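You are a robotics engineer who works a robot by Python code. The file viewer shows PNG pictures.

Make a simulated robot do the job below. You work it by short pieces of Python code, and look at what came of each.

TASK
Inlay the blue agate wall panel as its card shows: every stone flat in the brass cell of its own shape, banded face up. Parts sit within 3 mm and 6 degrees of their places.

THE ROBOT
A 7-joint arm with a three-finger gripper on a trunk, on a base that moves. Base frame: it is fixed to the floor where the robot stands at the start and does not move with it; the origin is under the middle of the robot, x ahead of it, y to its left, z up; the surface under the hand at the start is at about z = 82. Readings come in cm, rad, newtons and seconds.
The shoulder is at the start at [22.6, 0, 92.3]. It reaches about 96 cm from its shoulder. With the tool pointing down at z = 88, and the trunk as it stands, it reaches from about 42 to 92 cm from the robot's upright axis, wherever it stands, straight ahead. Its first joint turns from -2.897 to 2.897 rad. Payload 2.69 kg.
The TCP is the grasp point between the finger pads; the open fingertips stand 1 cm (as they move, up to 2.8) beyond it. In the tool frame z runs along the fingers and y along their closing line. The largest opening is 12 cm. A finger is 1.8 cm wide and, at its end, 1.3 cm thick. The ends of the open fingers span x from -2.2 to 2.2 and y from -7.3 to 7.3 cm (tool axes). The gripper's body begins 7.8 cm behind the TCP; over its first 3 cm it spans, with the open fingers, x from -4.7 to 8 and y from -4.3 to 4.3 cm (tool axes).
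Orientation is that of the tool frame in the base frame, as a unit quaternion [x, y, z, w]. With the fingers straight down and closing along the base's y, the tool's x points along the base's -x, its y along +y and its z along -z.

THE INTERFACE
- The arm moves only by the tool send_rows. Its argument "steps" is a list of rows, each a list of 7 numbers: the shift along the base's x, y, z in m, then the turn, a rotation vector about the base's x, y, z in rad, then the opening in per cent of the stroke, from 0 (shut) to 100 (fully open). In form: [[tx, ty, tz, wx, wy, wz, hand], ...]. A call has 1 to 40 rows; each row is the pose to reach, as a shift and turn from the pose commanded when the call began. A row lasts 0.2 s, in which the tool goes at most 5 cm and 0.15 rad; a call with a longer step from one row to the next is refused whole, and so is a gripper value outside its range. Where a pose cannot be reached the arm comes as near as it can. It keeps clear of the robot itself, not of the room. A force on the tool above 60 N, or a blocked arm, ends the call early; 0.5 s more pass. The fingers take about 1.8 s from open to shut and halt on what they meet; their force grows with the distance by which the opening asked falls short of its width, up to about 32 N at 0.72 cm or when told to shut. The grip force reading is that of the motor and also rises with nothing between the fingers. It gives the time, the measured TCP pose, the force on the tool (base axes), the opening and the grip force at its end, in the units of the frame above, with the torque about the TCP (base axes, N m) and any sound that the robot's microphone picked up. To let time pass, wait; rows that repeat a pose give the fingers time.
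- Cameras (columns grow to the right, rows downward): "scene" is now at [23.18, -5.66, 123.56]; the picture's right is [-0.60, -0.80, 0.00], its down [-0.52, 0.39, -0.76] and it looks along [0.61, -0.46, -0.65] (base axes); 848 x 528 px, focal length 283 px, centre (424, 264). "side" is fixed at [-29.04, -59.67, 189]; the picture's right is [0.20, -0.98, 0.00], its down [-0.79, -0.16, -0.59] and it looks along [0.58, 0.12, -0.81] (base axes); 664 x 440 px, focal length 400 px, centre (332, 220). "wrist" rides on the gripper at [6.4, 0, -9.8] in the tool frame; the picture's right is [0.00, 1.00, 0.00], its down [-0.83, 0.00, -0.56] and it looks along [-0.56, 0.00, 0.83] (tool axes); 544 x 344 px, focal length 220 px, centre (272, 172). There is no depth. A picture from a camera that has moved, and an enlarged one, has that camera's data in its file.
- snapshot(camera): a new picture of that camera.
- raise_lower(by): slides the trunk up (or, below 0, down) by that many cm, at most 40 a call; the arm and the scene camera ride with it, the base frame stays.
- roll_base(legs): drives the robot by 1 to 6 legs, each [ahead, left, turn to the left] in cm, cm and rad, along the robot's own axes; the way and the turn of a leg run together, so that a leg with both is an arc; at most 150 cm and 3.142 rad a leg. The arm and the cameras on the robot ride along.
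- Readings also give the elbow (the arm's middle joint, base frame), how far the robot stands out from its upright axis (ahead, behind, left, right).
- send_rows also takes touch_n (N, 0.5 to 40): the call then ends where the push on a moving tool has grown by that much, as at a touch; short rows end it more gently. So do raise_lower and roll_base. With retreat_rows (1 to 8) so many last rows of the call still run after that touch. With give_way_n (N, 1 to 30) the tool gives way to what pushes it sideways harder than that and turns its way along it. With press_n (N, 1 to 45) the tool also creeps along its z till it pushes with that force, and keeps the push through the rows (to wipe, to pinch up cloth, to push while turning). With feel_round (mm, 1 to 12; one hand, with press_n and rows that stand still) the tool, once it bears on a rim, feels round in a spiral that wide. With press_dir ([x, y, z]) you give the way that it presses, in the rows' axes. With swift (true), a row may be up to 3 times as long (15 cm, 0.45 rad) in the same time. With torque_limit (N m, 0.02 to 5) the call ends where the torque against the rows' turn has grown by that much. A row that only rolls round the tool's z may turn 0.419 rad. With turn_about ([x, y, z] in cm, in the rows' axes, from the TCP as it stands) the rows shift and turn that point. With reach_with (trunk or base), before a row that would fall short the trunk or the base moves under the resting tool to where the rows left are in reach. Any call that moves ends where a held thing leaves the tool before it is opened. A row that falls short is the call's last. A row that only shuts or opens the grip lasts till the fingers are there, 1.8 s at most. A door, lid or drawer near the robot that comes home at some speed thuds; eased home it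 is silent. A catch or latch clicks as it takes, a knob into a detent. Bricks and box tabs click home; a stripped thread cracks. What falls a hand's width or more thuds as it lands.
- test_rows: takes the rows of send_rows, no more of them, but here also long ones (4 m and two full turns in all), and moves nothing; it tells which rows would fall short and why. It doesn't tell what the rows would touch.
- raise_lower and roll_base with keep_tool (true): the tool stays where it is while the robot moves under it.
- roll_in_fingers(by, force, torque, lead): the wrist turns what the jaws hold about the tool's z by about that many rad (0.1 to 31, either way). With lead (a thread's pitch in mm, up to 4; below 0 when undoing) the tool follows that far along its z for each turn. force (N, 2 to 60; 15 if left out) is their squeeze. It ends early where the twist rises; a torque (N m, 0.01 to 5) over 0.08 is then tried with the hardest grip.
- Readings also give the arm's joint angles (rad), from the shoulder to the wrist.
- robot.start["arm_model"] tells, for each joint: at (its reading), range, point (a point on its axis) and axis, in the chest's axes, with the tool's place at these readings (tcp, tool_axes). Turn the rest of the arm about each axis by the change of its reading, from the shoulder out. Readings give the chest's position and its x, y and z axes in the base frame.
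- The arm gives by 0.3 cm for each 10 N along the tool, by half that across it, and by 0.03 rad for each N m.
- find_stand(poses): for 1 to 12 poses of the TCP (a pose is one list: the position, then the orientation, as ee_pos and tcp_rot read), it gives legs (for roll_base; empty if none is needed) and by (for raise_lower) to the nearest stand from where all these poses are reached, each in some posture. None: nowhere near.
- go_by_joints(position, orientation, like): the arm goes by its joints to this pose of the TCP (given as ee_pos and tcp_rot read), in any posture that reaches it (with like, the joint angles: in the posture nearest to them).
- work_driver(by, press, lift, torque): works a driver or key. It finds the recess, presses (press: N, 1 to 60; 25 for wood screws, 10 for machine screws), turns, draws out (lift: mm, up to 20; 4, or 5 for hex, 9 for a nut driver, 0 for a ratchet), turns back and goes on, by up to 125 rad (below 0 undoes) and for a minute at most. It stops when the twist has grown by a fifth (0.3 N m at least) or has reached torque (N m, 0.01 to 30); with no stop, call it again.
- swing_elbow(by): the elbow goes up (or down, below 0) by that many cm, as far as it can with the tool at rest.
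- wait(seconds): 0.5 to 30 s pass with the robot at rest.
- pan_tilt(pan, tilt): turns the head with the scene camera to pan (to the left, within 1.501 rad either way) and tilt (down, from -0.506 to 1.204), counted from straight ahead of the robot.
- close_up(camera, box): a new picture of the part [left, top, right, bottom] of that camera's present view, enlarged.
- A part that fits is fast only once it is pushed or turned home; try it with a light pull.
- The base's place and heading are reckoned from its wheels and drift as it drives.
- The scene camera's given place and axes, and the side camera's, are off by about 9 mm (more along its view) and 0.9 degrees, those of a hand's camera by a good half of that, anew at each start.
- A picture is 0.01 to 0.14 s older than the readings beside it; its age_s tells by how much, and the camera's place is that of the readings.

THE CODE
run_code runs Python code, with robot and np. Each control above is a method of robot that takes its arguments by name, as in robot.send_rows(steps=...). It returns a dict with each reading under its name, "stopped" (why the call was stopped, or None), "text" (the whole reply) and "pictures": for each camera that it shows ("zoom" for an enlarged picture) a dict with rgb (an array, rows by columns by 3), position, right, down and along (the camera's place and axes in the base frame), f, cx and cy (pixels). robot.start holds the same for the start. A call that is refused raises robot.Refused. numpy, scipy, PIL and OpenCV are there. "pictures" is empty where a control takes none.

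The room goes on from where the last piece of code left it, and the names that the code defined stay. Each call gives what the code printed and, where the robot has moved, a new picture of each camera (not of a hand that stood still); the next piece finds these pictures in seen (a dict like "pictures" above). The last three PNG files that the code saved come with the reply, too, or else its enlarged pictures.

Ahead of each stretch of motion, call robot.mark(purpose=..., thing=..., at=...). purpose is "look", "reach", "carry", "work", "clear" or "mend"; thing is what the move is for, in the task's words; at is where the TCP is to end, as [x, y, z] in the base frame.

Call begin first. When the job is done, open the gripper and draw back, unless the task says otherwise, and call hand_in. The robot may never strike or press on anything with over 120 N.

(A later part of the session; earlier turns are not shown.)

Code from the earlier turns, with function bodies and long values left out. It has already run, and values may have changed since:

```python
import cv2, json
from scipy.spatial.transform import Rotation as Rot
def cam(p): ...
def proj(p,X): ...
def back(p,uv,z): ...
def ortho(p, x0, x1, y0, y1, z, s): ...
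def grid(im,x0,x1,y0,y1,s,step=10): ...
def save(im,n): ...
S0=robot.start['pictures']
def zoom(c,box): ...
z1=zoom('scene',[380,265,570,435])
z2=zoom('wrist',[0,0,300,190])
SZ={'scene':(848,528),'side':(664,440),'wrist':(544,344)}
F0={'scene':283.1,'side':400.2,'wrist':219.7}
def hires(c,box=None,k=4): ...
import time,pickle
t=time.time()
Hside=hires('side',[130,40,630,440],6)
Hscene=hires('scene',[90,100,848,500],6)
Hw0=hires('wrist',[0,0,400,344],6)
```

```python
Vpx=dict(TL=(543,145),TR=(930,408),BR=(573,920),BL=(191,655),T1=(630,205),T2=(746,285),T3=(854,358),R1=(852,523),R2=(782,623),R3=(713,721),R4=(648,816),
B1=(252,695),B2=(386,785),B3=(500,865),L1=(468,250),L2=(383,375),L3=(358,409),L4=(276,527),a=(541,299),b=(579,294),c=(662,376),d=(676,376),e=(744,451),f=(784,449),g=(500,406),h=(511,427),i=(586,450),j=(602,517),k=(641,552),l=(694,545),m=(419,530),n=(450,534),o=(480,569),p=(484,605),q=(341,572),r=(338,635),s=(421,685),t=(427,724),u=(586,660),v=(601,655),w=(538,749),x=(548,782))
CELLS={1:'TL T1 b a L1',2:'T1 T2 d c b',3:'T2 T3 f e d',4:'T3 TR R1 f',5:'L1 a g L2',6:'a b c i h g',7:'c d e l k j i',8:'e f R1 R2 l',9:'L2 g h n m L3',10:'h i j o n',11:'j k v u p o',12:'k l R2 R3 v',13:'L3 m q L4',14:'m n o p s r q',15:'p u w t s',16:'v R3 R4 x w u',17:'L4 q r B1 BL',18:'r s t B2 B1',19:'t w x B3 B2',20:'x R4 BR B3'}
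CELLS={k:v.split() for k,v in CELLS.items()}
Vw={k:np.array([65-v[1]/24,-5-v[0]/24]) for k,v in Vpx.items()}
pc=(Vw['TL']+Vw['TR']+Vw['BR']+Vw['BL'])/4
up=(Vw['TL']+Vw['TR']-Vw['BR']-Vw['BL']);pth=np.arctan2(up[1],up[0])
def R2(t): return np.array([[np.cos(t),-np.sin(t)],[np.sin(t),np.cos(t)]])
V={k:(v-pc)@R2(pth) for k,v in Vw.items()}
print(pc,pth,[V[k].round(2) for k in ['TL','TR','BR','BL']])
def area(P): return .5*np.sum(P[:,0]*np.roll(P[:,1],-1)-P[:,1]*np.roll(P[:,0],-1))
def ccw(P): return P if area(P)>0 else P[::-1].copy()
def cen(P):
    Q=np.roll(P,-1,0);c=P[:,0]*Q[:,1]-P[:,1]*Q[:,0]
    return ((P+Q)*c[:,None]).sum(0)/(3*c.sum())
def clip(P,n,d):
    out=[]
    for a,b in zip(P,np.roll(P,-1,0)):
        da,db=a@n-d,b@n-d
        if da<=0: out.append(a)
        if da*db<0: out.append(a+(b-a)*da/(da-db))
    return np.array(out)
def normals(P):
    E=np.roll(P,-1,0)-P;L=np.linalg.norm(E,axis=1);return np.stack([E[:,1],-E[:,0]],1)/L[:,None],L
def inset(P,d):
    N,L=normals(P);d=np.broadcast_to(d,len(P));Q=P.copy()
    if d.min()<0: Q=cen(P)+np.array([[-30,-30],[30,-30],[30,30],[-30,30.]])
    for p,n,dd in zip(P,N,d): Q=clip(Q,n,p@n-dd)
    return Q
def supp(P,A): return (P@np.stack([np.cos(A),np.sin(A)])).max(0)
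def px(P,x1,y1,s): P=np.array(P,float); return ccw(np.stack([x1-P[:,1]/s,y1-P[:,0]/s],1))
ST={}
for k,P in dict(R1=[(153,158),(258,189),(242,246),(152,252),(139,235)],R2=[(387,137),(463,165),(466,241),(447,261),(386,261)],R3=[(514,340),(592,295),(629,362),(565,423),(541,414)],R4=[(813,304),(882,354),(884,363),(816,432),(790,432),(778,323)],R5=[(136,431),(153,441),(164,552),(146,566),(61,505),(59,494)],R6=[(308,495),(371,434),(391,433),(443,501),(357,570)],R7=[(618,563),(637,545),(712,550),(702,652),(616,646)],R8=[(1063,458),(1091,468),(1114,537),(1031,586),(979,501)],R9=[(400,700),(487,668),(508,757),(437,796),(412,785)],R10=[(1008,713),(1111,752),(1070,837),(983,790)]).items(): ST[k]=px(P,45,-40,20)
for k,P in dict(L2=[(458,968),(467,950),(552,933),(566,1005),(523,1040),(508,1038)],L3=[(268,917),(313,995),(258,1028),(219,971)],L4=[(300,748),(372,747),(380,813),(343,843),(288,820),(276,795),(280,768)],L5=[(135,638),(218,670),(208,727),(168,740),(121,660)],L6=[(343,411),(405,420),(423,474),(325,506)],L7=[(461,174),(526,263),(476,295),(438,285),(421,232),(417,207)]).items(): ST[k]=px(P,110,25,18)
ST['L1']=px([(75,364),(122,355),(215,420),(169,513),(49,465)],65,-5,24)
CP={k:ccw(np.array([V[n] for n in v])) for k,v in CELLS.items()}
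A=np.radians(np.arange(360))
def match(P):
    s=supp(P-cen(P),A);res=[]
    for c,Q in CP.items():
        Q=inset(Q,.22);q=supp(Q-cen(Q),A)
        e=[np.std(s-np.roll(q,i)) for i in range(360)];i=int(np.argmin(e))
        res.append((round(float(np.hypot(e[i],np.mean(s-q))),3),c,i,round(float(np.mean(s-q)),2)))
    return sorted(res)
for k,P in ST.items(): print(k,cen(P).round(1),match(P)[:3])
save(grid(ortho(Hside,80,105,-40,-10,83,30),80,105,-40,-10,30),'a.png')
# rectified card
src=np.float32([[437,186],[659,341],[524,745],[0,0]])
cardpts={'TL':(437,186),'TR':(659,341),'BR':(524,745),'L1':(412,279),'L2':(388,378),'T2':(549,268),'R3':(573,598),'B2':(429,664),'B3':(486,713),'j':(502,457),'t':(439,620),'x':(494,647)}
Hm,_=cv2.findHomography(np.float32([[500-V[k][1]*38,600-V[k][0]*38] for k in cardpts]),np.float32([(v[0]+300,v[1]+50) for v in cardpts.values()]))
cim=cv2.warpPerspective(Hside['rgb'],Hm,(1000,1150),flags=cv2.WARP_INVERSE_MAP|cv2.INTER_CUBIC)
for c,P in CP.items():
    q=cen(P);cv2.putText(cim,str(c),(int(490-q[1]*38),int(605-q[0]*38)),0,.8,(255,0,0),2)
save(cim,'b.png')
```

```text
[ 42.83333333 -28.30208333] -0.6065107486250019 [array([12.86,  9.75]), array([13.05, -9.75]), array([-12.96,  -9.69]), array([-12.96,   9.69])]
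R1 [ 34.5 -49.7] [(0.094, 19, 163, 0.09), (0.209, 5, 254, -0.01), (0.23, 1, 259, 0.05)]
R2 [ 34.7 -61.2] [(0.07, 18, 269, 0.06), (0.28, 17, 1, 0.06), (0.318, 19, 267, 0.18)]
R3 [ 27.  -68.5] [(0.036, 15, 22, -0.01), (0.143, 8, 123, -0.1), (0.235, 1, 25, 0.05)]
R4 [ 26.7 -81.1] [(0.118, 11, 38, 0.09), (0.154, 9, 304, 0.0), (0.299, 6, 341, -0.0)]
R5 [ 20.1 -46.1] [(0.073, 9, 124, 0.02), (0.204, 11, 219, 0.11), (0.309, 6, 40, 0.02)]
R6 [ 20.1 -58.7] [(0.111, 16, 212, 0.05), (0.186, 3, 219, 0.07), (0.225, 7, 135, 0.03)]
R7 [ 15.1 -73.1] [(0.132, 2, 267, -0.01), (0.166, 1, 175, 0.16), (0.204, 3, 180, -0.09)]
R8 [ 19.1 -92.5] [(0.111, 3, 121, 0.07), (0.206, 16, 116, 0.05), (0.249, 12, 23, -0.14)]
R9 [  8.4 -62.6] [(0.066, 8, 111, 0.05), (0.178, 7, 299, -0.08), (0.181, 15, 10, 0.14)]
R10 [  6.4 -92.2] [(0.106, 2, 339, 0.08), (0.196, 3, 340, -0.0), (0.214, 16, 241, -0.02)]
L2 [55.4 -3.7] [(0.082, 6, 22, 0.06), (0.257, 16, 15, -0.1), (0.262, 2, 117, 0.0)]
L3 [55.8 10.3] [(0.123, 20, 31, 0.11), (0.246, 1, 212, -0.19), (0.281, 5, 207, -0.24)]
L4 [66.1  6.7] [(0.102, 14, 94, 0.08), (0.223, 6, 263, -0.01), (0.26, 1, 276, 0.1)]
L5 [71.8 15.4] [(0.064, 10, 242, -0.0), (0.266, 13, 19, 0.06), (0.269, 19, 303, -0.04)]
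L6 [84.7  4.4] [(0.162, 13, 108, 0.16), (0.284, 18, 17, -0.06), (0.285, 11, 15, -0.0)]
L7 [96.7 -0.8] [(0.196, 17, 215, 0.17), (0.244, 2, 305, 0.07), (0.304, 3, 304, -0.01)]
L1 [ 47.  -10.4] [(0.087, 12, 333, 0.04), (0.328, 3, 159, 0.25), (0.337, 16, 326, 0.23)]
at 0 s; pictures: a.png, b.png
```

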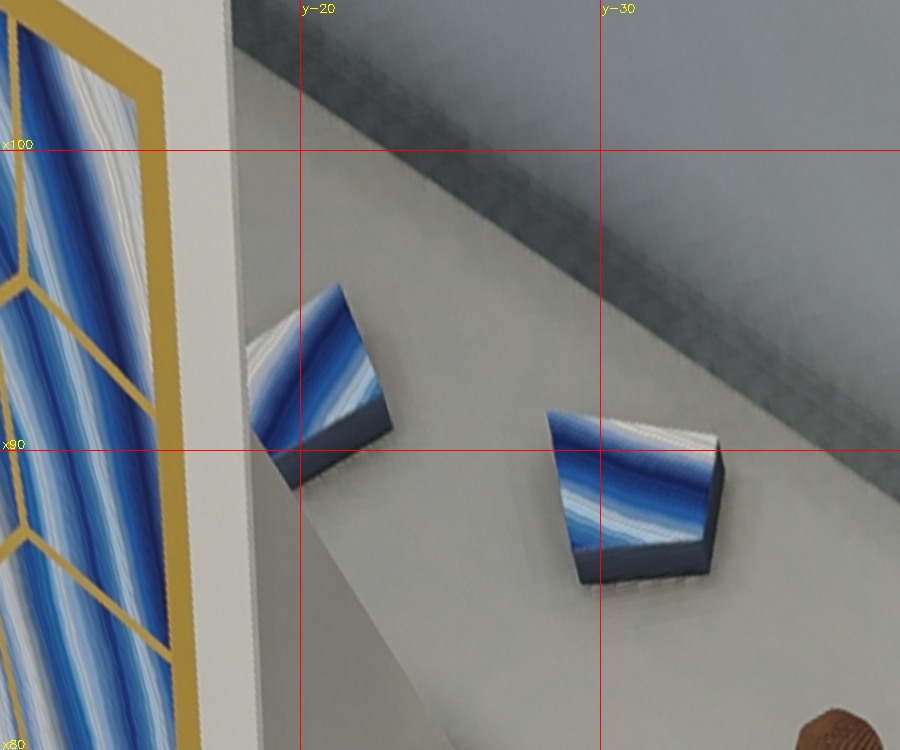

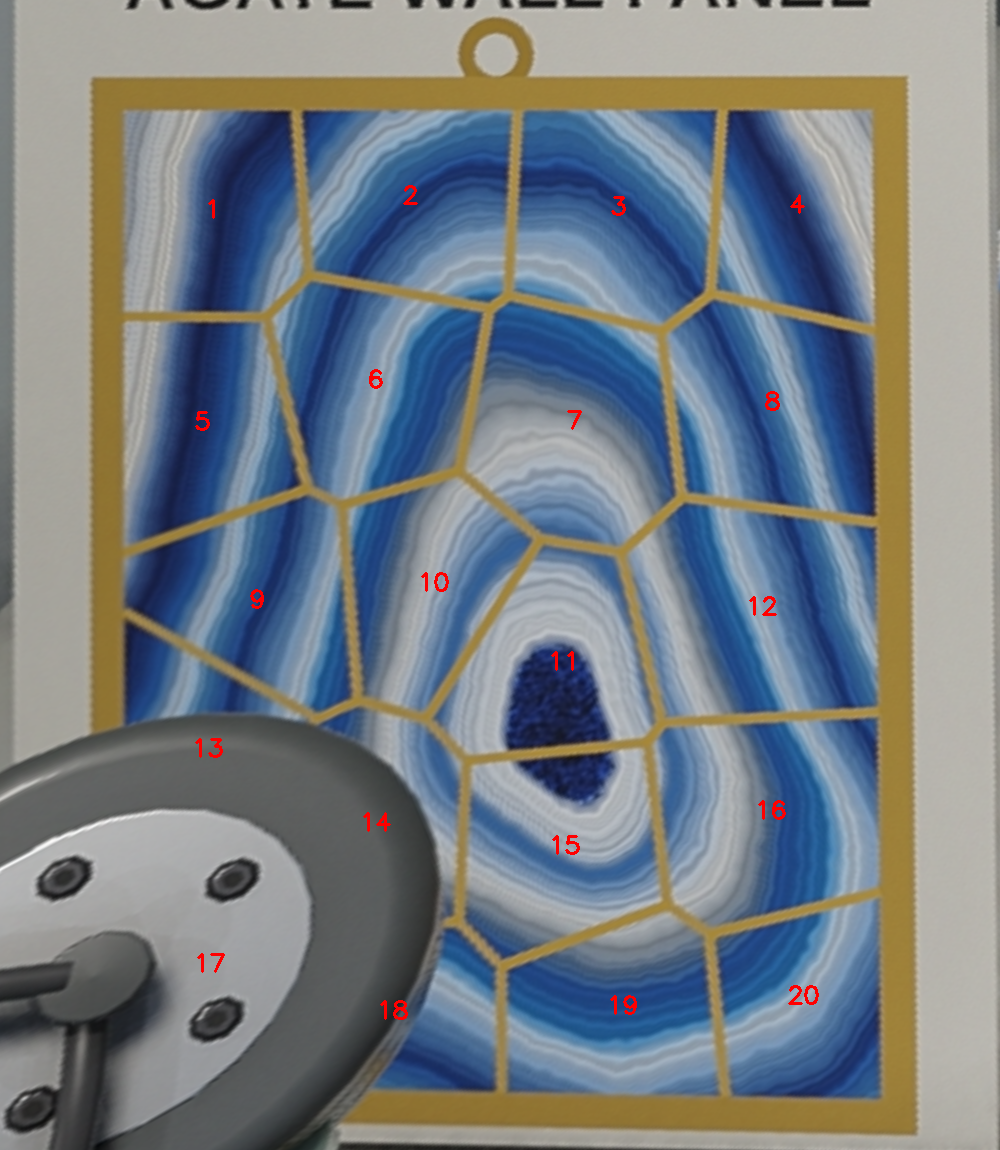

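```python
def ray(p,uv):
    C,R,f,cx,cy=cam(p);d=np.array([(uv[0]-cx)/f,(uv[1]-cy)/f,1])@R;return C,d/np.linalg.norm(d)
def tri(*obs):
    M=np.zeros((3,3));b=np.zeros(3)
    for p,uv in obs:
        C,d=ray(p,uv);P=np.eye(3)-np.outer(d,d);M+=P;b+=P@C
    X=np.linalg.solve(M,b);return X,[float(np.linalg.norm(np.cross(X-ray(p,uv)[0],ray(p,uv)[1]))) for p,uv in obs]
TH=-0.6075
def uv_(X): X=np.array(X,float);X[...,:2]=X[...,:2]@R2(TH);return X
def xy_(X): X=np.array(X,float);X[...,:2]=X[...,:2]@R2(TH).T;return X
sd=lambda u,v:(Hside,(u+300,v+50))
X,e=tri(sd(722,289),(S0['scene'],(351.5,125.5)));print('agate top right',X.round(1),uv_(X).round(1),e)
X,e=tri(sd(1153,411),(S0['scene'],(463,119.5)));print('makeup top left',X.round(1),uv_(X).round(1),e)
X,e=tri((S0['side'],(489,191)),(S0['scene'],(657,118)));print('makeup top right',X.round(1),uv_(X).round(1),e)
for n,q in dict(cardBR=(555,797),foot=(804,635),prop=(738,600),back1=(715,337),back2=(1075,585),left1=(0,566),left2=(345,378),mkBL=(945,897)).items(): print(n,uv_(back(Hside,(q[0]+300,q[1]+50),82)).round(1))
print('cardBL',uv_([110-626/18,25-397/18,83]).round(1))
for k,P in ST.items(): print(k,uv_(cen(P)).round(1))
print(uv_([[93,-20],[90,-31],[102,-10]]))
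print(robot.test_rows(steps=[[0,-.3,0,0,0,0,100],[-.1,-.45,-.17,0,0,0,100]]))
for P in [[93,-20,85.3],[90,-31,85.3],[102,-10,85.3],[6.4,-92.2,85.3]]:
    print(P,robot.find_stand(poses=[P+[0,1,0,0]]))
```

```text
agate top right [ 74.1 -27.9 109.7] [ 76.7  19.4 109.7] [0.23688292501685673, 0.23688292501689304]
makeup top left [ 70.8 -51.6 108.1] [ 87.6  -2.  108.1] [0.11497407333971221, 0.11497407333971621]
makeup top right [ 46.9 -86.4 108.1] [ 87.8 -44.1 108.1] [0.06802760155100425, 0.06802760155099259]
cardBR [60.8 18.7 82. ]
foot [80.6 18.6 82. ]
prop [79.7 23.8 82. ]
back1 [95.9 44.9 82. ]
back2 [96.3 10.  82. ]
left1 [47.2 58.9 82. ]
left2 [74.4 59.1 82. ]
mkBL [72.3 -2.9 82. ]
cardBL [60.1 45.4 83. ]
R1 [ 56.7 -21.1]
R2 [ 63.4 -30.4]
R3 [ 61.3 -40.8]
R4 [ 68.2 -51.4]
R5 [ 42.8 -26.4]
R6 [ 50.  -36.7]
R7 [ 54.1 -51.4]
R8 [ 68.5 -65.1]
R9 [ 42.6 -46.6]
R10 [ 57.9 -72.1]
L2 [47.6 28.6]
L3 [39.9 40.3]
L4 [50.5 43.2]
L5 [50.1 53.7]
L6 [67.  51.9]
L7 [79.8 54.5]
L1 [44.5 18.3]
[[87.77655003 36.66438686]
 [91.59229924 25.92008335]
 [89.45808313 50.01251207]]
{'stopped': None, 'text': "would fall short: row 1 (row 1: the arm would meet the robot's body; short by 3.2 cm and 0.0 rad; another posture of the arm reaches the last pose; with reach_with the robot looks for a place from which the rows are in reach)", 'would fall short': "row 1 (row 1: the arm would meet the robot's body; short by 3.2 cm and 0.0 rad; another posture of the arm reaches the last pose; with reach_with the robot looks for a place from which the rows are in reach)", 'pictures': {}}
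[93, -20, 85.3] {'stopped': None, 'text': 'legs: [[7.5, 0.0, 0.0]]\nby: 10.0', 'legs': [[7.5, 0.0, 0.0]], 'by': 10.0, 'pictures': {}}
[90, -31, 85.3] {'stopped': None, 'text': 'legs: [[7.5, 0.0, 0.0], [0.0, 0.0, -0.262]]\nby: 10.0', 'legs': [[7.5, 0.0, 0.0], [0.0, 0.0, -0.262]], 'by': 10.0, 'pictures': {}}
[102, -10, 85.3] {'stopped': None, 'text': 'legs: [[15.0, 15.0, 0.0], [0.0, 0.0, -0.262]]\nby: 10.0', 'legs': [[15.0, 15.0, 0.0], [0.0, 0.0, -0.262]], 'by': 10.0, 'pictures': {}}
[6.4, -92.2, 85.3] {'stopped': None, 'text': 'legs: [[-22.5, -37.5, 0.0]]\nby: 0.0', 'legs': [[-22.5, -37.5, 0.0]], 'by': 0.0, 'pictures': {}}
at 0 s; pictures: scene, wrist, side
```

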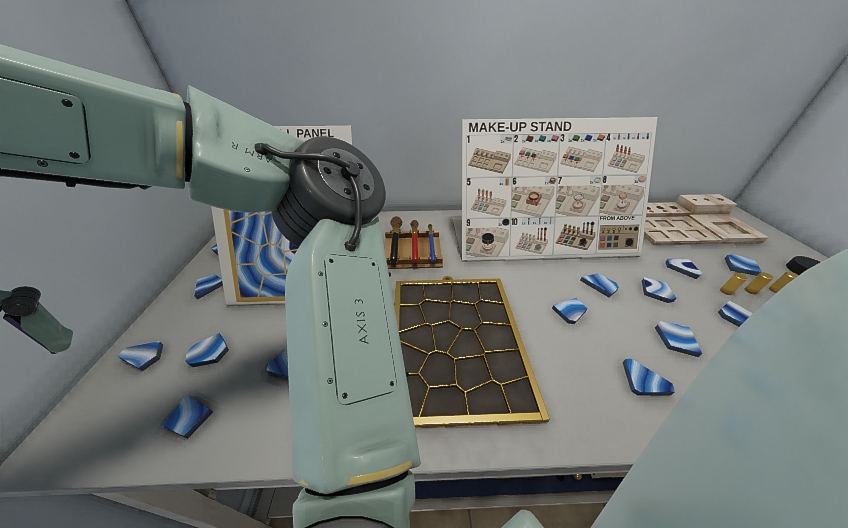

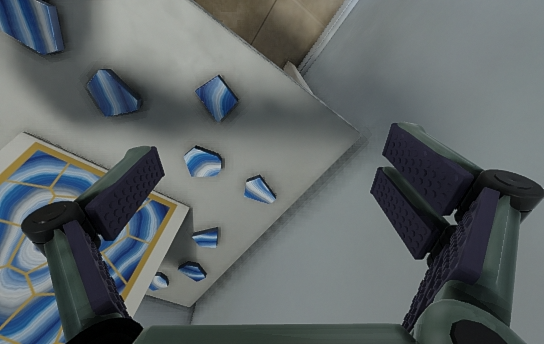

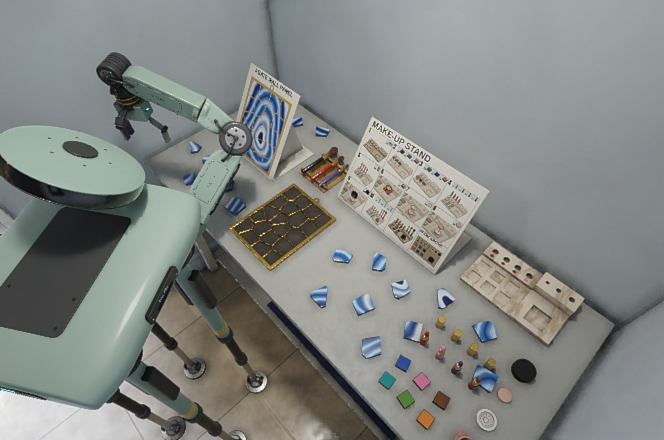

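```python
z=zoom('side',[0,180,390,440])
z=zoom('side',[0,20,330,240])
z=zoom('scene',[0,400,620,528])
```

```text
at 0 s; pictures: 109_zoom.png, 110_zoom.png, 111_zoom.png
```

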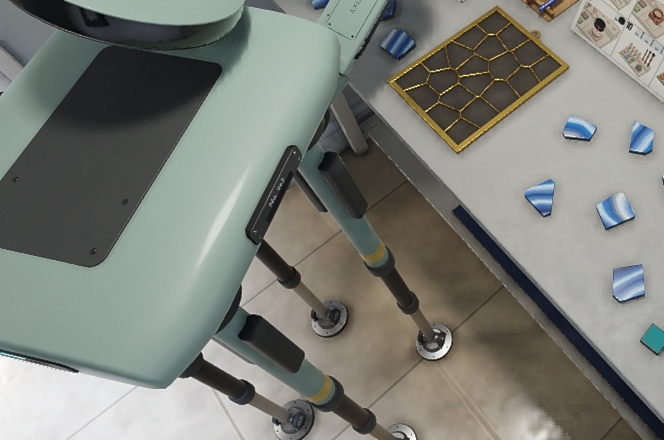

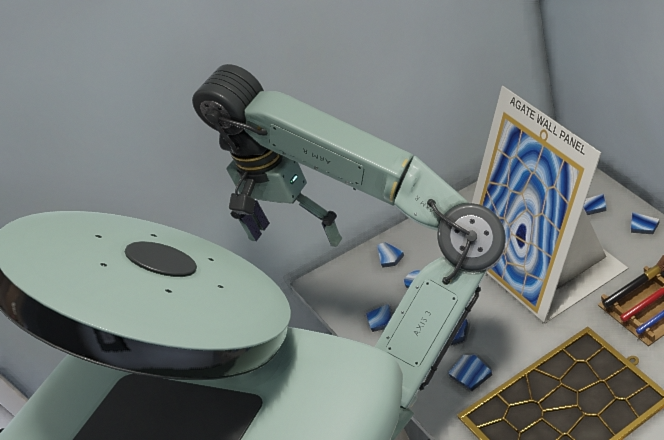

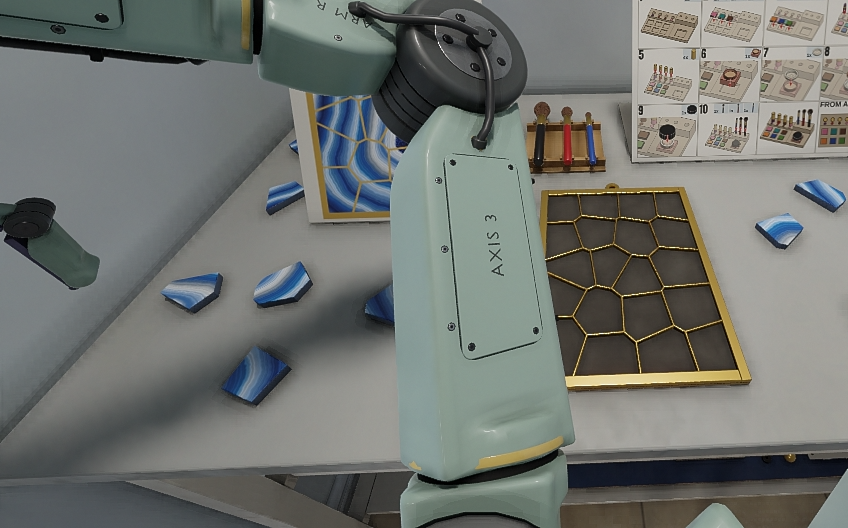

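```python
def legs2pose(legs,st=(-0.12,0.19,0.001)):
    p=np.array(st[:2],float);h=st[2]
    for a,l,t in legs:
        if abs(t)>1e-6:
            M=np.array([[np.sin(t),-(1-np.cos(t))],[1-np.cos(t),np.sin(t)]])/t
        else: M=np.eye(2)
        p=p+R2(h)@M@np.array([a,l]);h+=t
    return p,h
for v in [-20,5,30]:
  for u in [96,100,103,106,109]:
    P=list(xy_([u,v,85.3]));r=robot.find_stand(poses=[[float(a) for a in P]+[0,1,0,0]])
    if r.get('legs') is None: print(u,v,r['text']);continue
    p,h=legs2pose(r['legs']);print(u,v,r['legs'],r['by'],uv_(p).round(1),round(h-TH,2))
s=390/664
for q in [(435,341),(329,318),(292,420),(400,442)]: print(back(S0['side'],(q[0]*s,180+q[1]*s),1.5).round(1))
```

```text
96 -20 [[-7.5, -22.5, 0.0], [0.0, 0.0, -0.524]] 10.0 [  6.5 -22.7] 0.08
100 -20 [[105.0, -97.5, 0.0], [0.0, 0.0, 0.524]] 0.0 [141.7 -19.9] 1.13
103 -20 [[105.0, -97.5, 0.0], [0.0, 0.0, 0.262]] 10.0 [141.7 -19.9] 0.87
106 -20 [[105.0, -97.5, 0.0], [0.0, 0.0, 0.262]] 0.0 [141.7 -19.9] 0.87
109 -20 [[97.5, -112.5, 0.0]] 0.0 [144.1 -36.5] 0.61
96 5 [[7.5, 0.0, 0.0], [0.0, 0.0, -0.524]] 10.0 [5.9 4.4] 0.08
100 5 [[105.0, -97.5, 0.0], [0.0, 0.0, 0.262]] 10.0 [141.7 -19.9] 0.87
103 5 [[105.0, -97.5, 0.0], [0.0, 0.0, 0.262]] 0.0 [141.7 -19.9] 0.87
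106 5 [[105.0, -97.5, 0.0]] 0.0 [141.7 -19.9] 0.61
109 5 [[105.0, -97.5, 0.0]] 0.0 [141.7 -19.9] 0.61
96 30 legs: None
by: None
100 30 [[120.0, -75.0, 0.0], [0.0, 0.0, 0.262]] 10.0 [141.1   7.1] 0.87
103 30 [[120.0, -75.0, 0.0]] 10.0 [141.1   7.1] 0.61
106 30 [[120.0, -75.0, 0.0]] 0.0 [141.1   7.1] 0.61
109 30 [[120.0, -75.0, 0.0]] 0.0 [141.1   7.1] 0.61
[ 11.5 -16.2   1.5]
[11.3 13.6  1.5]
[-13.7  12.6   1.5]
[-12.8 -15.2   1.5]
at 0 s; pictures: scene, wrist, side
```

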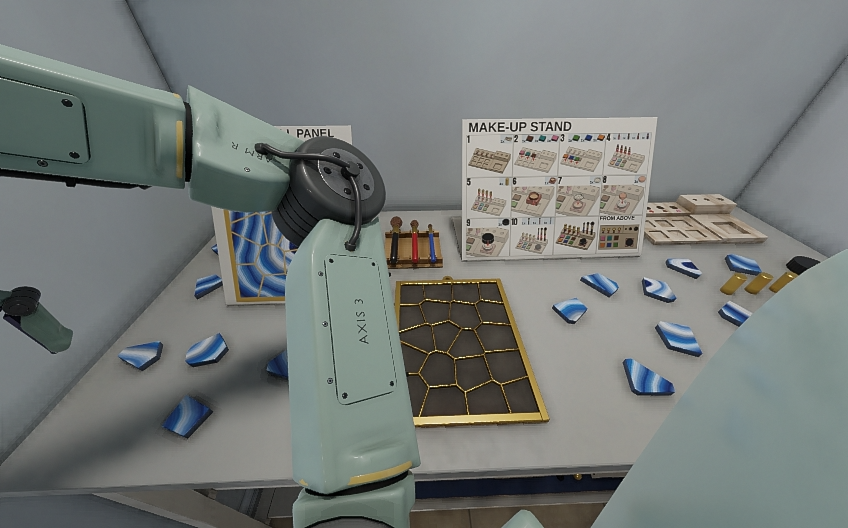

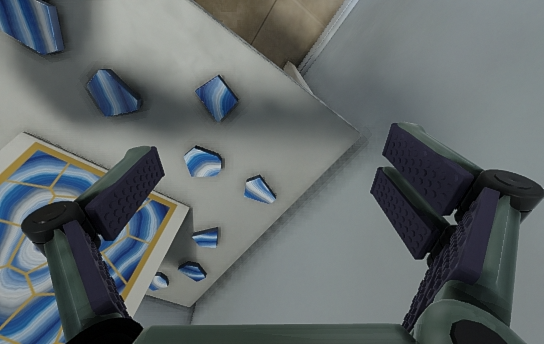

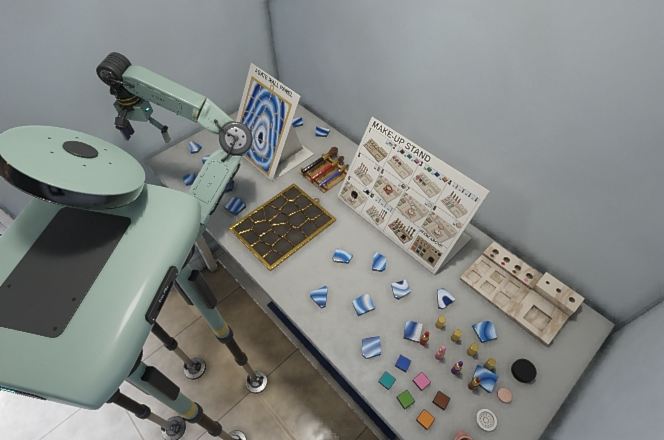

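```python
AM=robot.start['arm_model'];Q0=np.array(AM['at']);QR=np.array(AM['range']);AP=np.array(AM['point']);AX=np.array(AM['axis']);AX/=np.linalg.norm(AX,axis=1)[:,None]
TCP0=np.array(AM['tcp']);RT0=np.array(AM['tool_axes']).T
def fk(q,chest,h):
    R=np.eye(3);t=np.zeros(3);pts=[];axs=[]
    for i in range(7):
        p=R@AP[i]+t;a=R@AX[i];pts.append(p);axs.append(a)
        Ri=Rot.from_rotvec(a*(q[i]-Q0[i])).as_matrix();R=Ri@R;t=Ri@(t-p)+p
    Rz=Rot.from_rotvec([0,0,h]).as_matrix()
    return np.array(pts)@Rz.T+chest,np.array(axs)@Rz.T,Rz@(R@TCP0+t)+chest,Rz@R@RT0
pts,axs,tcp,Rt=fk(Q0,np.array(robot.start['chest position']),0.001);print(pts.round(1),tcp)
def offs(p,uv,A_,B_):
    C,d=ray(p,uv);e=(B_-A_)/np.linalg.norm(B_-A_);n=np.cross(d,e);n/=np.linalg.norm(n)
    s=np.linalg.lstsq(np.stack([d,-e],1),A_-C,rcond=None)[0]
    return round(float((C-A_)@n),1),round(float(s[1]),1)
for q in [(0,45),(0,179),(100,69),(100,186),(180,92),(180,188),(250,108),(250,210)]: print('scene fore',q,offs(S0['scene'],q,pts[3],pts[5]))
s=330/664
for q in [(280,92),(255,135),(350,122),(325,180),(405,155),(385,203),(215,65),(193,100),(235,170),(283,157)]: print('side fore',q,offs(S0['side'],(q[0]*s,20+q[1]*s),pts[3],pts[5]))
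for q in [(287,330),(397,320),(293,420),(412,420)]: print('scene upper',q,offs(S0['scene'],q,pts[1],pts[3]))
z=zoom('side',[80,40,190,150])
im=z['rgb'].copy()
for p in list(pts)+[tcp]:
    u=proj(z,p);cv2.circle(im,(int(u[0]),int(u[1])),3,(255,0,0),-1)
save(im,'a.png')
```

```text
[[ 22.6  -0.  102.4]
 [ 22.6  -0.   92.4]
 [ 30.9  -5.   96.9]
 [ 51.2 -13.9 109.6]
 [ 53.9  -4.3 116.4]
 [ 53.7  17.8 126.8]
 [ 53.7  17.8 119.8]] [ 53.65216945  17.82110109 103.28      ]
scene fore (0, 45) (4.3, 19.7)
scene fore (0, 179) (-3.2, 19.8)
scene fore (100, 69) (4.8, 16.0)
scene fore (100, 186) (-2.6, 15.9)
scene fore (180, 92) (5.1, 12.2)
scene fore (180, 188) (-1.8, 11.7)
scene fore (250, 108) (5.8, 7.9)
scene fore (250, 210) (-2.6, 6.9)
side fore (280, 92) (4.0, 30.5)
side fore (255, 135) (-2.7, 30.7)
side fore (350, 122) (5.4, 21.2)
side fore (325, 180) (-3.2, 20.4)
side fore (405, 155) (5.4, 13.0)
side fore (385, 203) (-1.8, 12.2)
side fore (215, 65) (2.7, 38.8)
side fore (193, 100) (-2.8, 39.2)
side fore (235, 170) (-8.1, 30.7)
side fore (283, 157) (-3.4, 26.4)
scene upper (287, 330) (-3.8, 22.6)
scene upper (397, 320) (5.5, 22.3)
scene upper (293, 420) (-3.4, 15.8)
scene upper (412, 420) (5.6, 14.1)
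at 0 s; pictures: a.png
```

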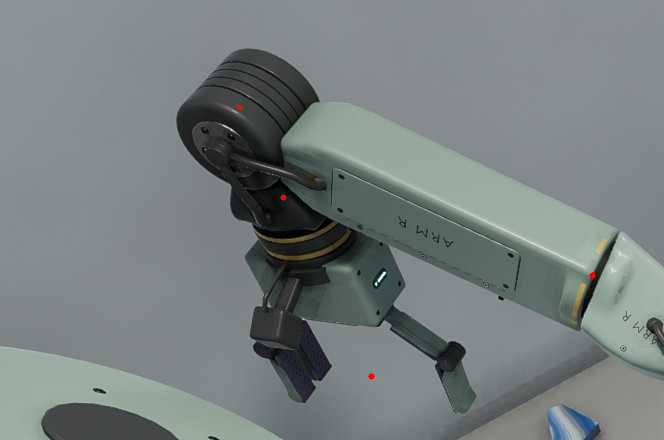

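```python
z=zoom('scene',[440,350,555,425])
Hf=hires('wrist',[20,110,544,280],4)
save(Hf['rgb'][:,:800],'a.png');save(Hf['rgb'][:,1300:],'b.png');save(z['rgb'],'c.png')
for P in [(0.9,-6,1),(-0.9,-6,1),(0.9,-7.3,1),(2.2,6,1),(.4,6,1),(-.4,6,1),(-2.2,6,1),(2.2,7.3,1)]:
    X=np.array(robot.start['ee_pos'])+np.diag([-1,1,-1])@np.array(P);print(P,proj(Hf,X).round(0))
```

```text
(0.9, -6, 1) [579. 147.]
(-0.9, -6, 1) [611. 255.]
(0.9, -7.3, 1) [484. 146.]
(2.2, 6, 1) [1482.   61.]
(0.4, 6, 1) [1443.  182.]
(-0.4, 6, 1) [1427.  230.]
(-2.2, 6, 1) [1396.  326.]
(2.2, 7.3, 1) [1582.   61.]
at 0 s; pictures: a.png, b.png, c.png
```

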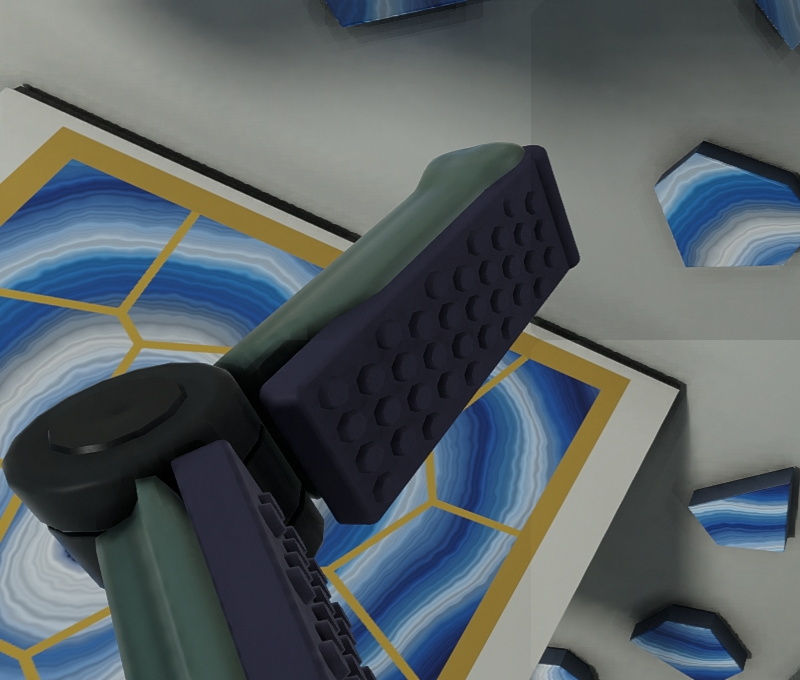

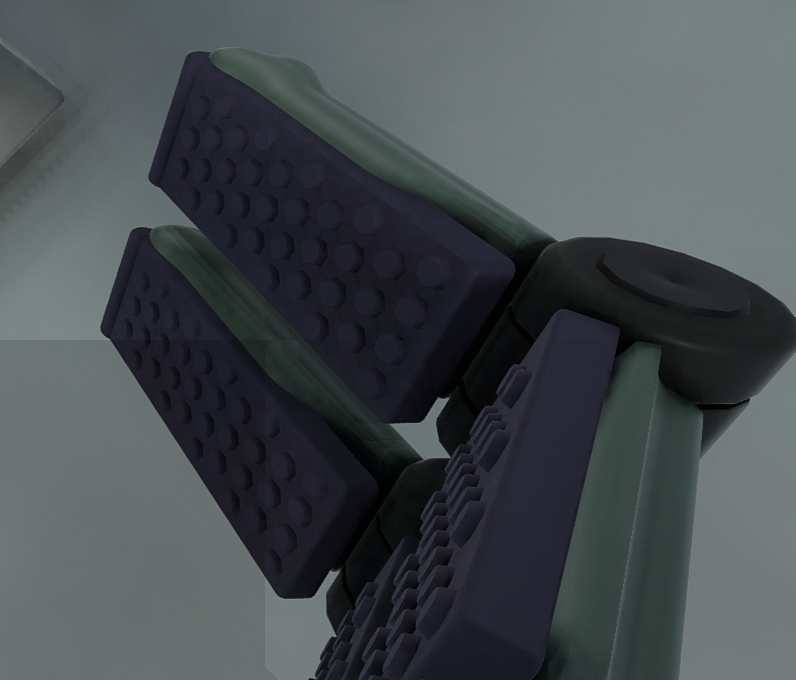

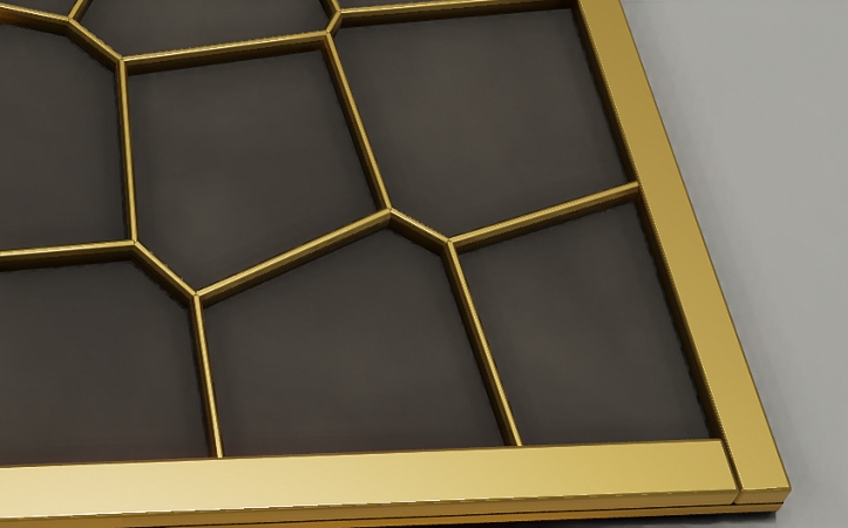

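```python
print(repr(robot.start['tcp_rot']),repr(robot.start['ee_pos']));print(open('now.json').read()[:1500])
from scipy.optimize import least_squares
from scipy import ndimage as ndi
def samp(img,uv):
    sh=uv.shape[:-1];m=uv.reshape(-1,2).astype(np.float32)-.5
    n=len(m);w=1000;pad=(-n)%w;m=np.vstack([m,np.zeros((pad,2),np.float32)]).reshape(-1,w,2)
    o=cv2.remap(img,m[...,0],m[...,1],cv2.INTER_LINEAR,borderMode=cv2.BORDER_CONSTANT,borderValue=(np.nan,)*3).reshape(-1,3)[:n]
    return o.reshape(*sh,3)
def fimg(p):
    if 'fl' not in p: p['fl']=cv2.GaussianBlur(p['rgb'].astype(np.float32),(0,0),.8)
    return p['fl']
def w3(xy,z): return np.concatenate([xy,np.full(xy.shape[:-1]+(1,),z)],-1)
def epts(P,step=.15,marg=.15):
    N,L=normals(P);X=[];M=[];I=[]
    for i,(a,b) in enumerate(zip(P,np.roll(P,-1,0))):
        if L[i]<2*marg+.05: continue
        for s in np.linspace(marg,L[i]-marg,max(2,int((L[i]-2*marg)/step)+1)): X.append(a+(b-a)*s/L[i]);M.append(N[i]);I.append(i)
    return np.array(X),np.array(M),np.array(I)
def tf(P,g): return P@R2(g[2]).T+np.array(g[:2])
def coarse(p,P,g,z,rxy=1.5,rth=12,mask=None):
    s=20;R=int((5+rxy)*s);a=np.arange(-R,R+1)/s
    G=np.stack(np.meshgrid(a+g[0],a+g[1],indexing='ij'),-1)
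    uv=proj(p,w3(G,z));im=samp(fimg(p),uv)
    if mask is not None: im[mask(uv)]=np.nan
    im=np.sqrt(np.maximum(im,0)+20)*20
    gx=np.nan_to_num(ndi.gaussian_filter(im,(1,1,0),order=(1,0,0)));gy=np.nan_to_num(ndi.gaussian_filter(im,(1,1,0),order=(0,1,0)))
    X,M,I=epts(P,.25);r=int(rxy*s);best=(-1,)
    for t in g[2]+np.radians(np.arange(-rth,rth+.1,1)):
        Xr=np.round(X@R2(t).T*s).astype(int)+R;Mr=M@R2(t).T;sc=0
        for e in np.unique(I):
            n=Mr[I==e][0];E=np.sqrt(np.maximum(np.linalg.norm(gx*n[0]+gy*n[1],axis=-1)-1.5*np.linalg.norm(gx*n[1]-gy*n[0],axis=-1),0));E=np.minimum(E,3.5)
            for i,j in Xr[I==e]: sc=sc+E[i-r:i+r+1,j-r:j+r+1]
        i,j=np.unravel_index(sc.argmax(),sc.shape)
        if sc[i,j]>best[0]: best=(sc[i,j],np.array([g[0]+(i-r)/s,g[1]+(j-r)/s,t]))
    return best[1],best[0]/len(X)
def scan(p,X,M,z,w,mode='col',mask=None,thr=2.):
    d=np.arange(-w-.06,w+.061,.01);T=np.stack([-M[:,1],M[:,0]],1)
    pr=0
    for o in (-.04,0,.04):
        uv=proj(p,w3(X[:,None]+o*T[:,None]+M[:,None]*d[None,:,None],z));s_=samp(fimg(p),uv)
        if mask is not None: s_[mask(uv)]=np.nan
        pr=pr+s_/3
    if mode=='col': E=np.linalg.norm(ndi.gaussian_filter1d(pr,1.5,axis=1,order=1),axis=-1)
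    else: E=-ndi.gaussian_filter1d((pr[...,0]+pr[...,1])/2-pr[...,2],1.5,axis=1,order=1)
    ok=np.isfinite(E).all(1);E=np.nan_to_num(E);k=(E*np.exp(-.5*(d/w)**2))[:,6:-6].argmax(1)+6;n=np.arange(len(X))
    for _ in range(3): k=np.clip(k+np.argmax(np.stack([E[n,k],E[n,k+1],E[n,k-1]]),0).choose([0,1,-1]),1,len(d)-2)
    a,b,c=E[n,k-1],E[n,k],E[n,k+1];dd=d[k]+.01*np.clip(.5*(a-c)/np.minimum(a-2*b+c,-1e-6),-1,1)
    ok&=(b>thr*.5)&(np.abs(dd)<w)
    return dd,ok,proj(p,w3(X+M*dd[:,None],z))
def fine(p,P,g,z,mask=None,ws=(.15,.1,.08)):
    X,M,I=epts(P,.1);g=np.array(g,float)
    for w in ws:
        Xw=tf(X,g);Mw=M@R2(g[2]).T;dd,ok,uv=scan(p,Xw,Mw,z,w,mask=mask)
        J=np.c_[Mw,X[:,0]*M[:,1]-X[:,1]*M[:,0],np.ones(len(X))][ok]
        r=least_squares(lambda a:np.r_[J@a-dd[ok],a[3]*.3],np.zeros(4),loss='cauchy',f_scale=.025);g+=r.x[:3]
    res=dd[ok]-J@r.x
    return g,dict(uv=uv[ok],I=I[ok],res=res,grow=r.x[3],n=ok.mean(),mad=np.median(np.abs(res)),per=[round(float(np.median(res[I[ok]==e])),2) if (I[ok]==e).any() else None for e in range(len(P))])
def overlay(p,polys,c,R=4.5,s=40,z=83):
    im=ortho(p,c[0]-R,c[0]+R,c[1]-R,c[1]+R,z,s)
    for P,col in polys:
        Q=np.stack([(c[1]+R-P[:,1])*s-.5,(c[0]+R-P[:,0])*s-.5],1);cv2.polylines(im,[np.round(Q*16).astype(np.int32)],True,col,1,cv2.LINE_AA,4)
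    return im
def sheet(ims,n=4):
    ims=list(ims)+[np.zeros_like(ims[0])]*((-len(ims))%n);return np.vstack([np.hstack(ims[i:i+n]) for i in range(0,len(ims),n)])
# walls
EDG={}
for c,v in CELLS.items():
    for a,b in zip(v,v[1:]+v[:1]): EDG.setdefault(tuple(sorted((a,b))),[]).append(c)
WALLS=[e for e,c in EDG.items() if len(c)==2]
PD=dict(hx=13.,hy=9.72,fw=1.0,r=.09)
def panel_lines(V,PD):
    Ls=[(V[a],V[b],PD['r']) for a,b in WALLS]+[(V[b],V[a],PD['r']) for a,b in WALLS]
    for m,sg in ((0,-1),(PD['fw'],1)):
        x,y=PD['hx']+m,PD['hy']+m;Q=np.array([[x,y],[-x,y],[-x,-y],[x,-y]])[::sg]
        Ls+=[(a,b,0.) for a,b in zip(Q,np.roll(Q,-1,0))]
    return Ls   # outward normal = right of a->b
def panel_obs(p,g,z,w,mask=None,vis=None):
    C=cam(p)[0];X=[];M=[];I=[]
    for i,(a,b,r) in enumerate(panel_lines(V,PD)):
        a,b=tf(a,g),tf(b,g);L=np.linalg.norm(b-a);e=(b-a)/L;n=np.array([e[1],-e[0]])
        if L<.75: continue
        sl=(a-C[:2])@n/(C[2]-z)
        if sl<-.01: continue
        off=r*np.sqrt(1+sl*sl)-r*sl
        for s in np.linspace(.3,L-.3,int((L-.6)/.25)+2): X.append(a+e*s+n*off);M.append(n);I.append(i)
    X,M,I=map(np.array,(X,M,I));dd,ok,uv=scan(p,X,M,z,w,'yel',mask,thr=2.5)
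    if vis is not None: ok&=vis(w3(X,z))
    return dict(uv=uv[ok],I=I[ok],dd=dd[ok],X=X[ok],M=M[ok])
def panel_fit(p,g,z,ws=(.5,.25,.12),mask=None,vis=None):
    g=np.array(g,float)
    for w in ws:
        o=panel_obs(p,g,z,w,mask,vis);X=o['X']-g[:2];M=o['M']
        J=np.c_[M,X[:,0]*M[:,1]-X[:,1]*M[:,0]]
        r=least_squares(lambda a:J@a-o['dd'],np.zeros(3),loss='cauchy',f_scale=w/4);g+=r.x
    o['res']=o['dd']-J@r.x
    return g,o
gs,o1=panel_fit(Hside,[*pc,pth],82.8);print(gs,len(o1['res']),np.median(abs(o1['res'])))
gc,o2=panel_fit(Hscene,[pc[0]+.3,pc[1]+.8,pth],82.8);print(gc,len(o2['res']),np.median(abs(o2['res'])))
im=Hscene['rgb'].copy()
for u in o2['uv']: cv2.circle(im,(int(u[0]),int(u[1])),1,(255,0,0),-1)
save(im[1000:2000,1750:2850],'a.png')
```

```text
[0.0, 1.0, 0.0, 0.0] [53.81, 17.86, 103.26]
{"scene": "pics/127_scene", "wrist": "pics/127_wrist", "side": "pics/127_side"}
[ 42.93050735 -28.23582417  -0.60683307] 856 0.02937268039053505
[ 43.15593283 -27.54576251  -0.60728118] 716 0.028013037346760427
at 0 s; pictures: a.png
```

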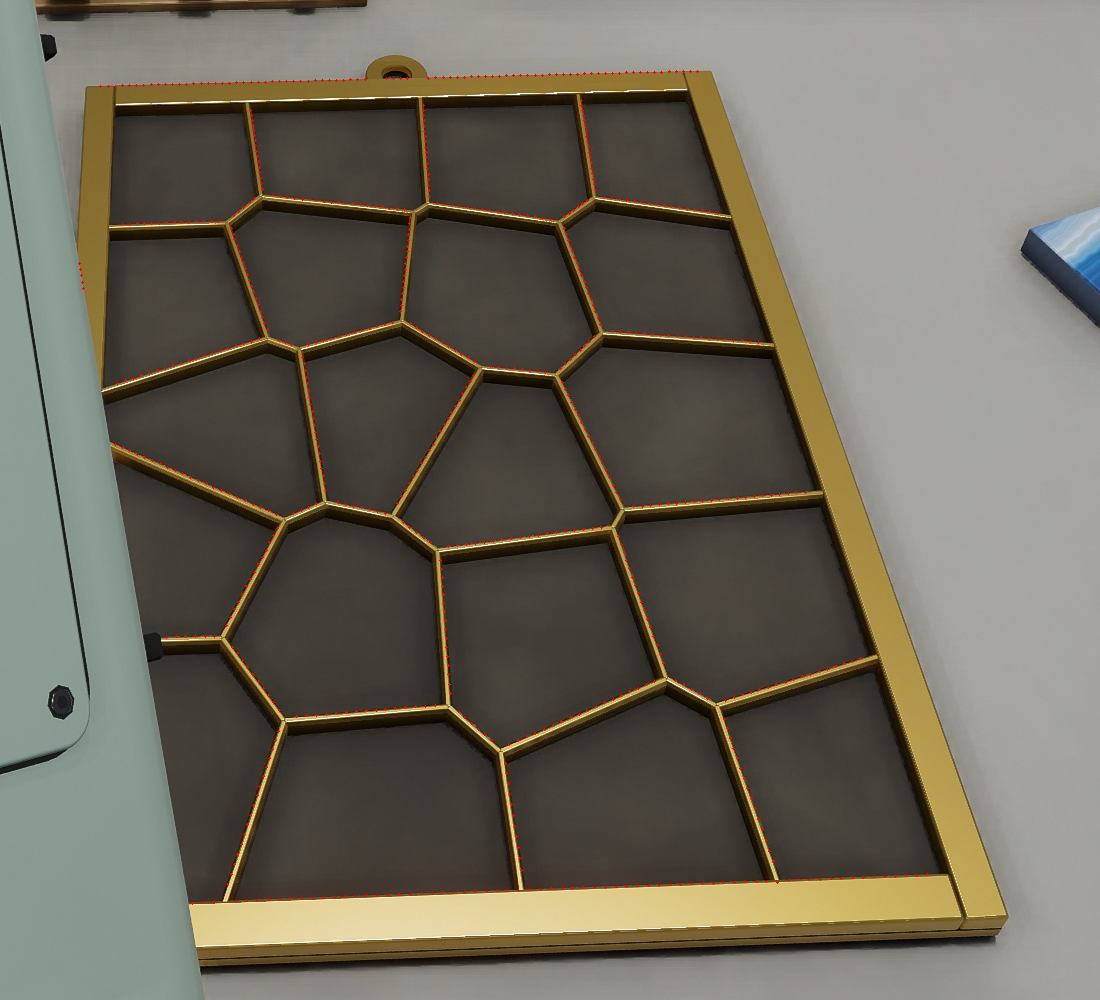

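```python
ID=dict(R1=19,R2=18,R3=15,R4=11,R5=9,R6=16,R7=1,R8=3,R9=8,R10=2,L1=12,L2=6,L3=20,L4=14,L5=10,L6=13,L7=17)
ST['B2']=px([(547,410),(718,437),(703,540),(574,549)],105,-10,30);ST['B1']=px([(340,284),(385,394),(272,455),(228,395),(222,362)],105,-10,30);ID.update(B2=4,B1=5)
FR=set(['TL','TR','BR','BL','T1','T2','T3','R1','R2','R3','R4','B1','B2','B3','L1','L2','L3','L4'])
def build(dw=.2,df=.1):
    global CP,SH,CC,CN
    CP={};SH={};CC={};CN={}
    for c,v in CELLS.items():
        P=np.array([V[n] for n in v])
        if area(P)<0: v=v[::-1];P=P[::-1]
        CP[c]=P;CN[c]=v
        d=np.array([dw if len(EDG[tuple(sorted((a,b)))])==2 else df for a,b in zip(v,v[1:]+v[:1])])
        Q=inset(P,d);CC[c]=cen(Q);SH[c]=Q-CC[c]
build(.2,.1)
def ang0(P,c):
    s=supp(P-cen(P),A);q=supp(SH[c],A);return np.radians(np.argmin([np.std(s-np.roll(q,i)) for i in range(360)]))
G0={};ims=[]
for k,c in ID.items():
    g=[*cen(ST[k]),ang0(ST[k],c)]
    p=Hw0 if k in('L2','L3','L4','L5','L6','L7') else Hside
    g,sc=coarse(p,SH[c],g,83,.5,10);g,o=fine(p,SH[c],g,83);G0[c]=g
    print(k,c,g.round(2),round(sc,2),'grow',round(o['grow'],3),round(o['n'],2),round(o['mad'],3),o['per'])
    im=overlay(p,[(tf(SH[c],g),(255,0,0))],g,4.5,28);cv2.putText(im,str(c),(4,20),0,.7,(255,255,0),2);ims.append(im)
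save(sheet(ims,5),'a.png')
```

```text
R1 19 [ 34.49 -49.62   2.85] 3.17 grow 0.007 0.97 0.011 [0.0, -0.01, 0.06, 0.01, -0.01]
R2 18 [ 34.74 -61.12   4.7 ] 3.19 grow 0.018 1.0 0.015 [0.0, -0.01, 0.02, 0.01, -0.01]
R3 15 [ 27.02 -68.53   0.39] 3.25 grow 0.006 0.99 0.014 [-0.06, 0.02, -0.01, 0.0, 0.0]
R4 11 [ 26.66 -81.19   0.68] 3.09 grow 0.015 0.9 0.011 [0.05, 0.0, -0.01, -0.06, 0.02, -0.0]
R5 9 [ 20.03 -46.07   2.17] 3.24 grow 0.007 0.95 0.012 [0.0, -0.03, -0.0, 0.02, -0.01, 0.01]
R6 16 [ 20.14 -58.79   3.69] 2.96 grow -0.038 0.71 0.014 [-0.01, 0.01, 0.0, -0.03, 0.0, 0.05]
R7 1 [ 15.07 -73.19   3.05] 3.17 grow 0.034 0.95 0.012 [0.0, 0.02, -0.01, 0.04, -0.0]
R8 3 [ 19.09 -92.61   2.1 ] 3.38 grow 0.003 1.0 0.011 [0.02, -0.01, -0.0, 0.0, -0.01]
R9 8 [  8.4  -62.62   1.94] 3.33 grow 0.006 0.92 0.011 [-0.01, 0.0, -0.03, 0.01, 0.0]
R10 2 [  6.31 -92.28   5.91] 2.97 grow 0.047 0.92 0.01 [-0.0, 0.0, 0.0, -0.0, 0.01]
L1 12 [ 46.75 -10.4    5.77] 2.84 grow 0.022 0.92 0.015 [-0.0, 0.04, -0.01, 0.03, 0.0]
L2 6 [55.41 -3.74  0.37] 2.37 grow 0.044 0.95 0.01 [0.04, -0.01, 0.01, -0.0, -0.03, 0.01]
L3 20 [55.32 10.85  0.52] 2.53 grow -0.02 0.9 0.019 [-0.01, 0.01, -0.0, 0.0]
L4 14 [66.09  6.65  1.68] 2.7 grow 0.054 0.83 0.016 [0.01, -0.04, 0.01, -0.01, -0.02, 0.01, -0.02]
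L5 10 [71.81 15.54  4.23] 2.93 grow 0.019 0.86 0.006 [0.02, -0.0, 0.04, -0.0, 0.0]
L6 13 [84.86  4.38  1.87] 2.39 grow 0.021 0.69 0.007 [-0.0, None, 0.0, -0.0]
L7 17 [96.47 -0.85  3.78] 2.23 grow -0.008 0.65 0.022 [-0.02, -0.0, 0.02, -0.02, 0.03]
B2 4 [ 88.7  -31.24   1.69] 2.49 grow -0.017 0.88 0.026 [0.03, 0.0, 0.0, 0.0]
B1 5 [ 92.23 -20.61   3.49] 1.87 grow -0.027 0.67 0.021 [0.01, -0.0, 0.0, 0.0]
Traceback (most recent call last):
  File "code13", line 24, in <module>
    save(sheet(ims,5),'a.png')
         ~~~~~^^^^^^^
  File "code12", line 65, in sheet
    ims=list(ims)+[np.zeros_like(ims[0])]*((-len(ims))%n);return np.vstack([np.hstack(ims[i:i+n]) for i in range(0,len(ims),n)])
                                                                 ~~~~~~~~~^^^^^^^^^^^^^^^^^^^^^^^^^^^^^^^^^^^^^^^^^^^^^^^^^^^^^^
ValueError: all the input array dimensions except for the concatenation axis must match exactly, but along dimension 1, the array at index 0 has size 1260 and the array at index 1 has size 1259
at 0 s; pictures: none, as the robot has not moved
```

```python
def ortho(p,x0,x1,y0,y1,z,s):
    W=int(round((y1-y0)*s));H=int(round((x1-x0)*s))
    yy=y1-(np.arange(W)+.5)/s; xx=x1-(np.arange(H)+.5)/s
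    X=np.stack([np.repeat(xx[:,None],W,1),np.repeat(yy[None],H,0),np.full((H,W),z)],-1)
    uv=proj(p,X).astype(np.float32)
    C,R,_,_,_=cam(p); uv[((X-C)@R[2])<=0]=-100
    return cv2.remap(p['rgb'],uv[...,0]-.5,uv[...,1]-.5,cv2.INTER_CUBIC)
ims=[]
for k,c in ID.items():
    p=Hw0 if k in('L2','L3','L4','L5','L6','L7') else Hside;g=G0[c]
    im=overlay(p,[(tf(SH[c],g),(255,0,0))],g,4.5,30);cv2.putText(im,str(c),(4,20),0,.7,(255,255,0),2);ims.append(im)
save(sheet(ims,5),'a.png')
```

```text
at 0 s; pictures: a.png
```

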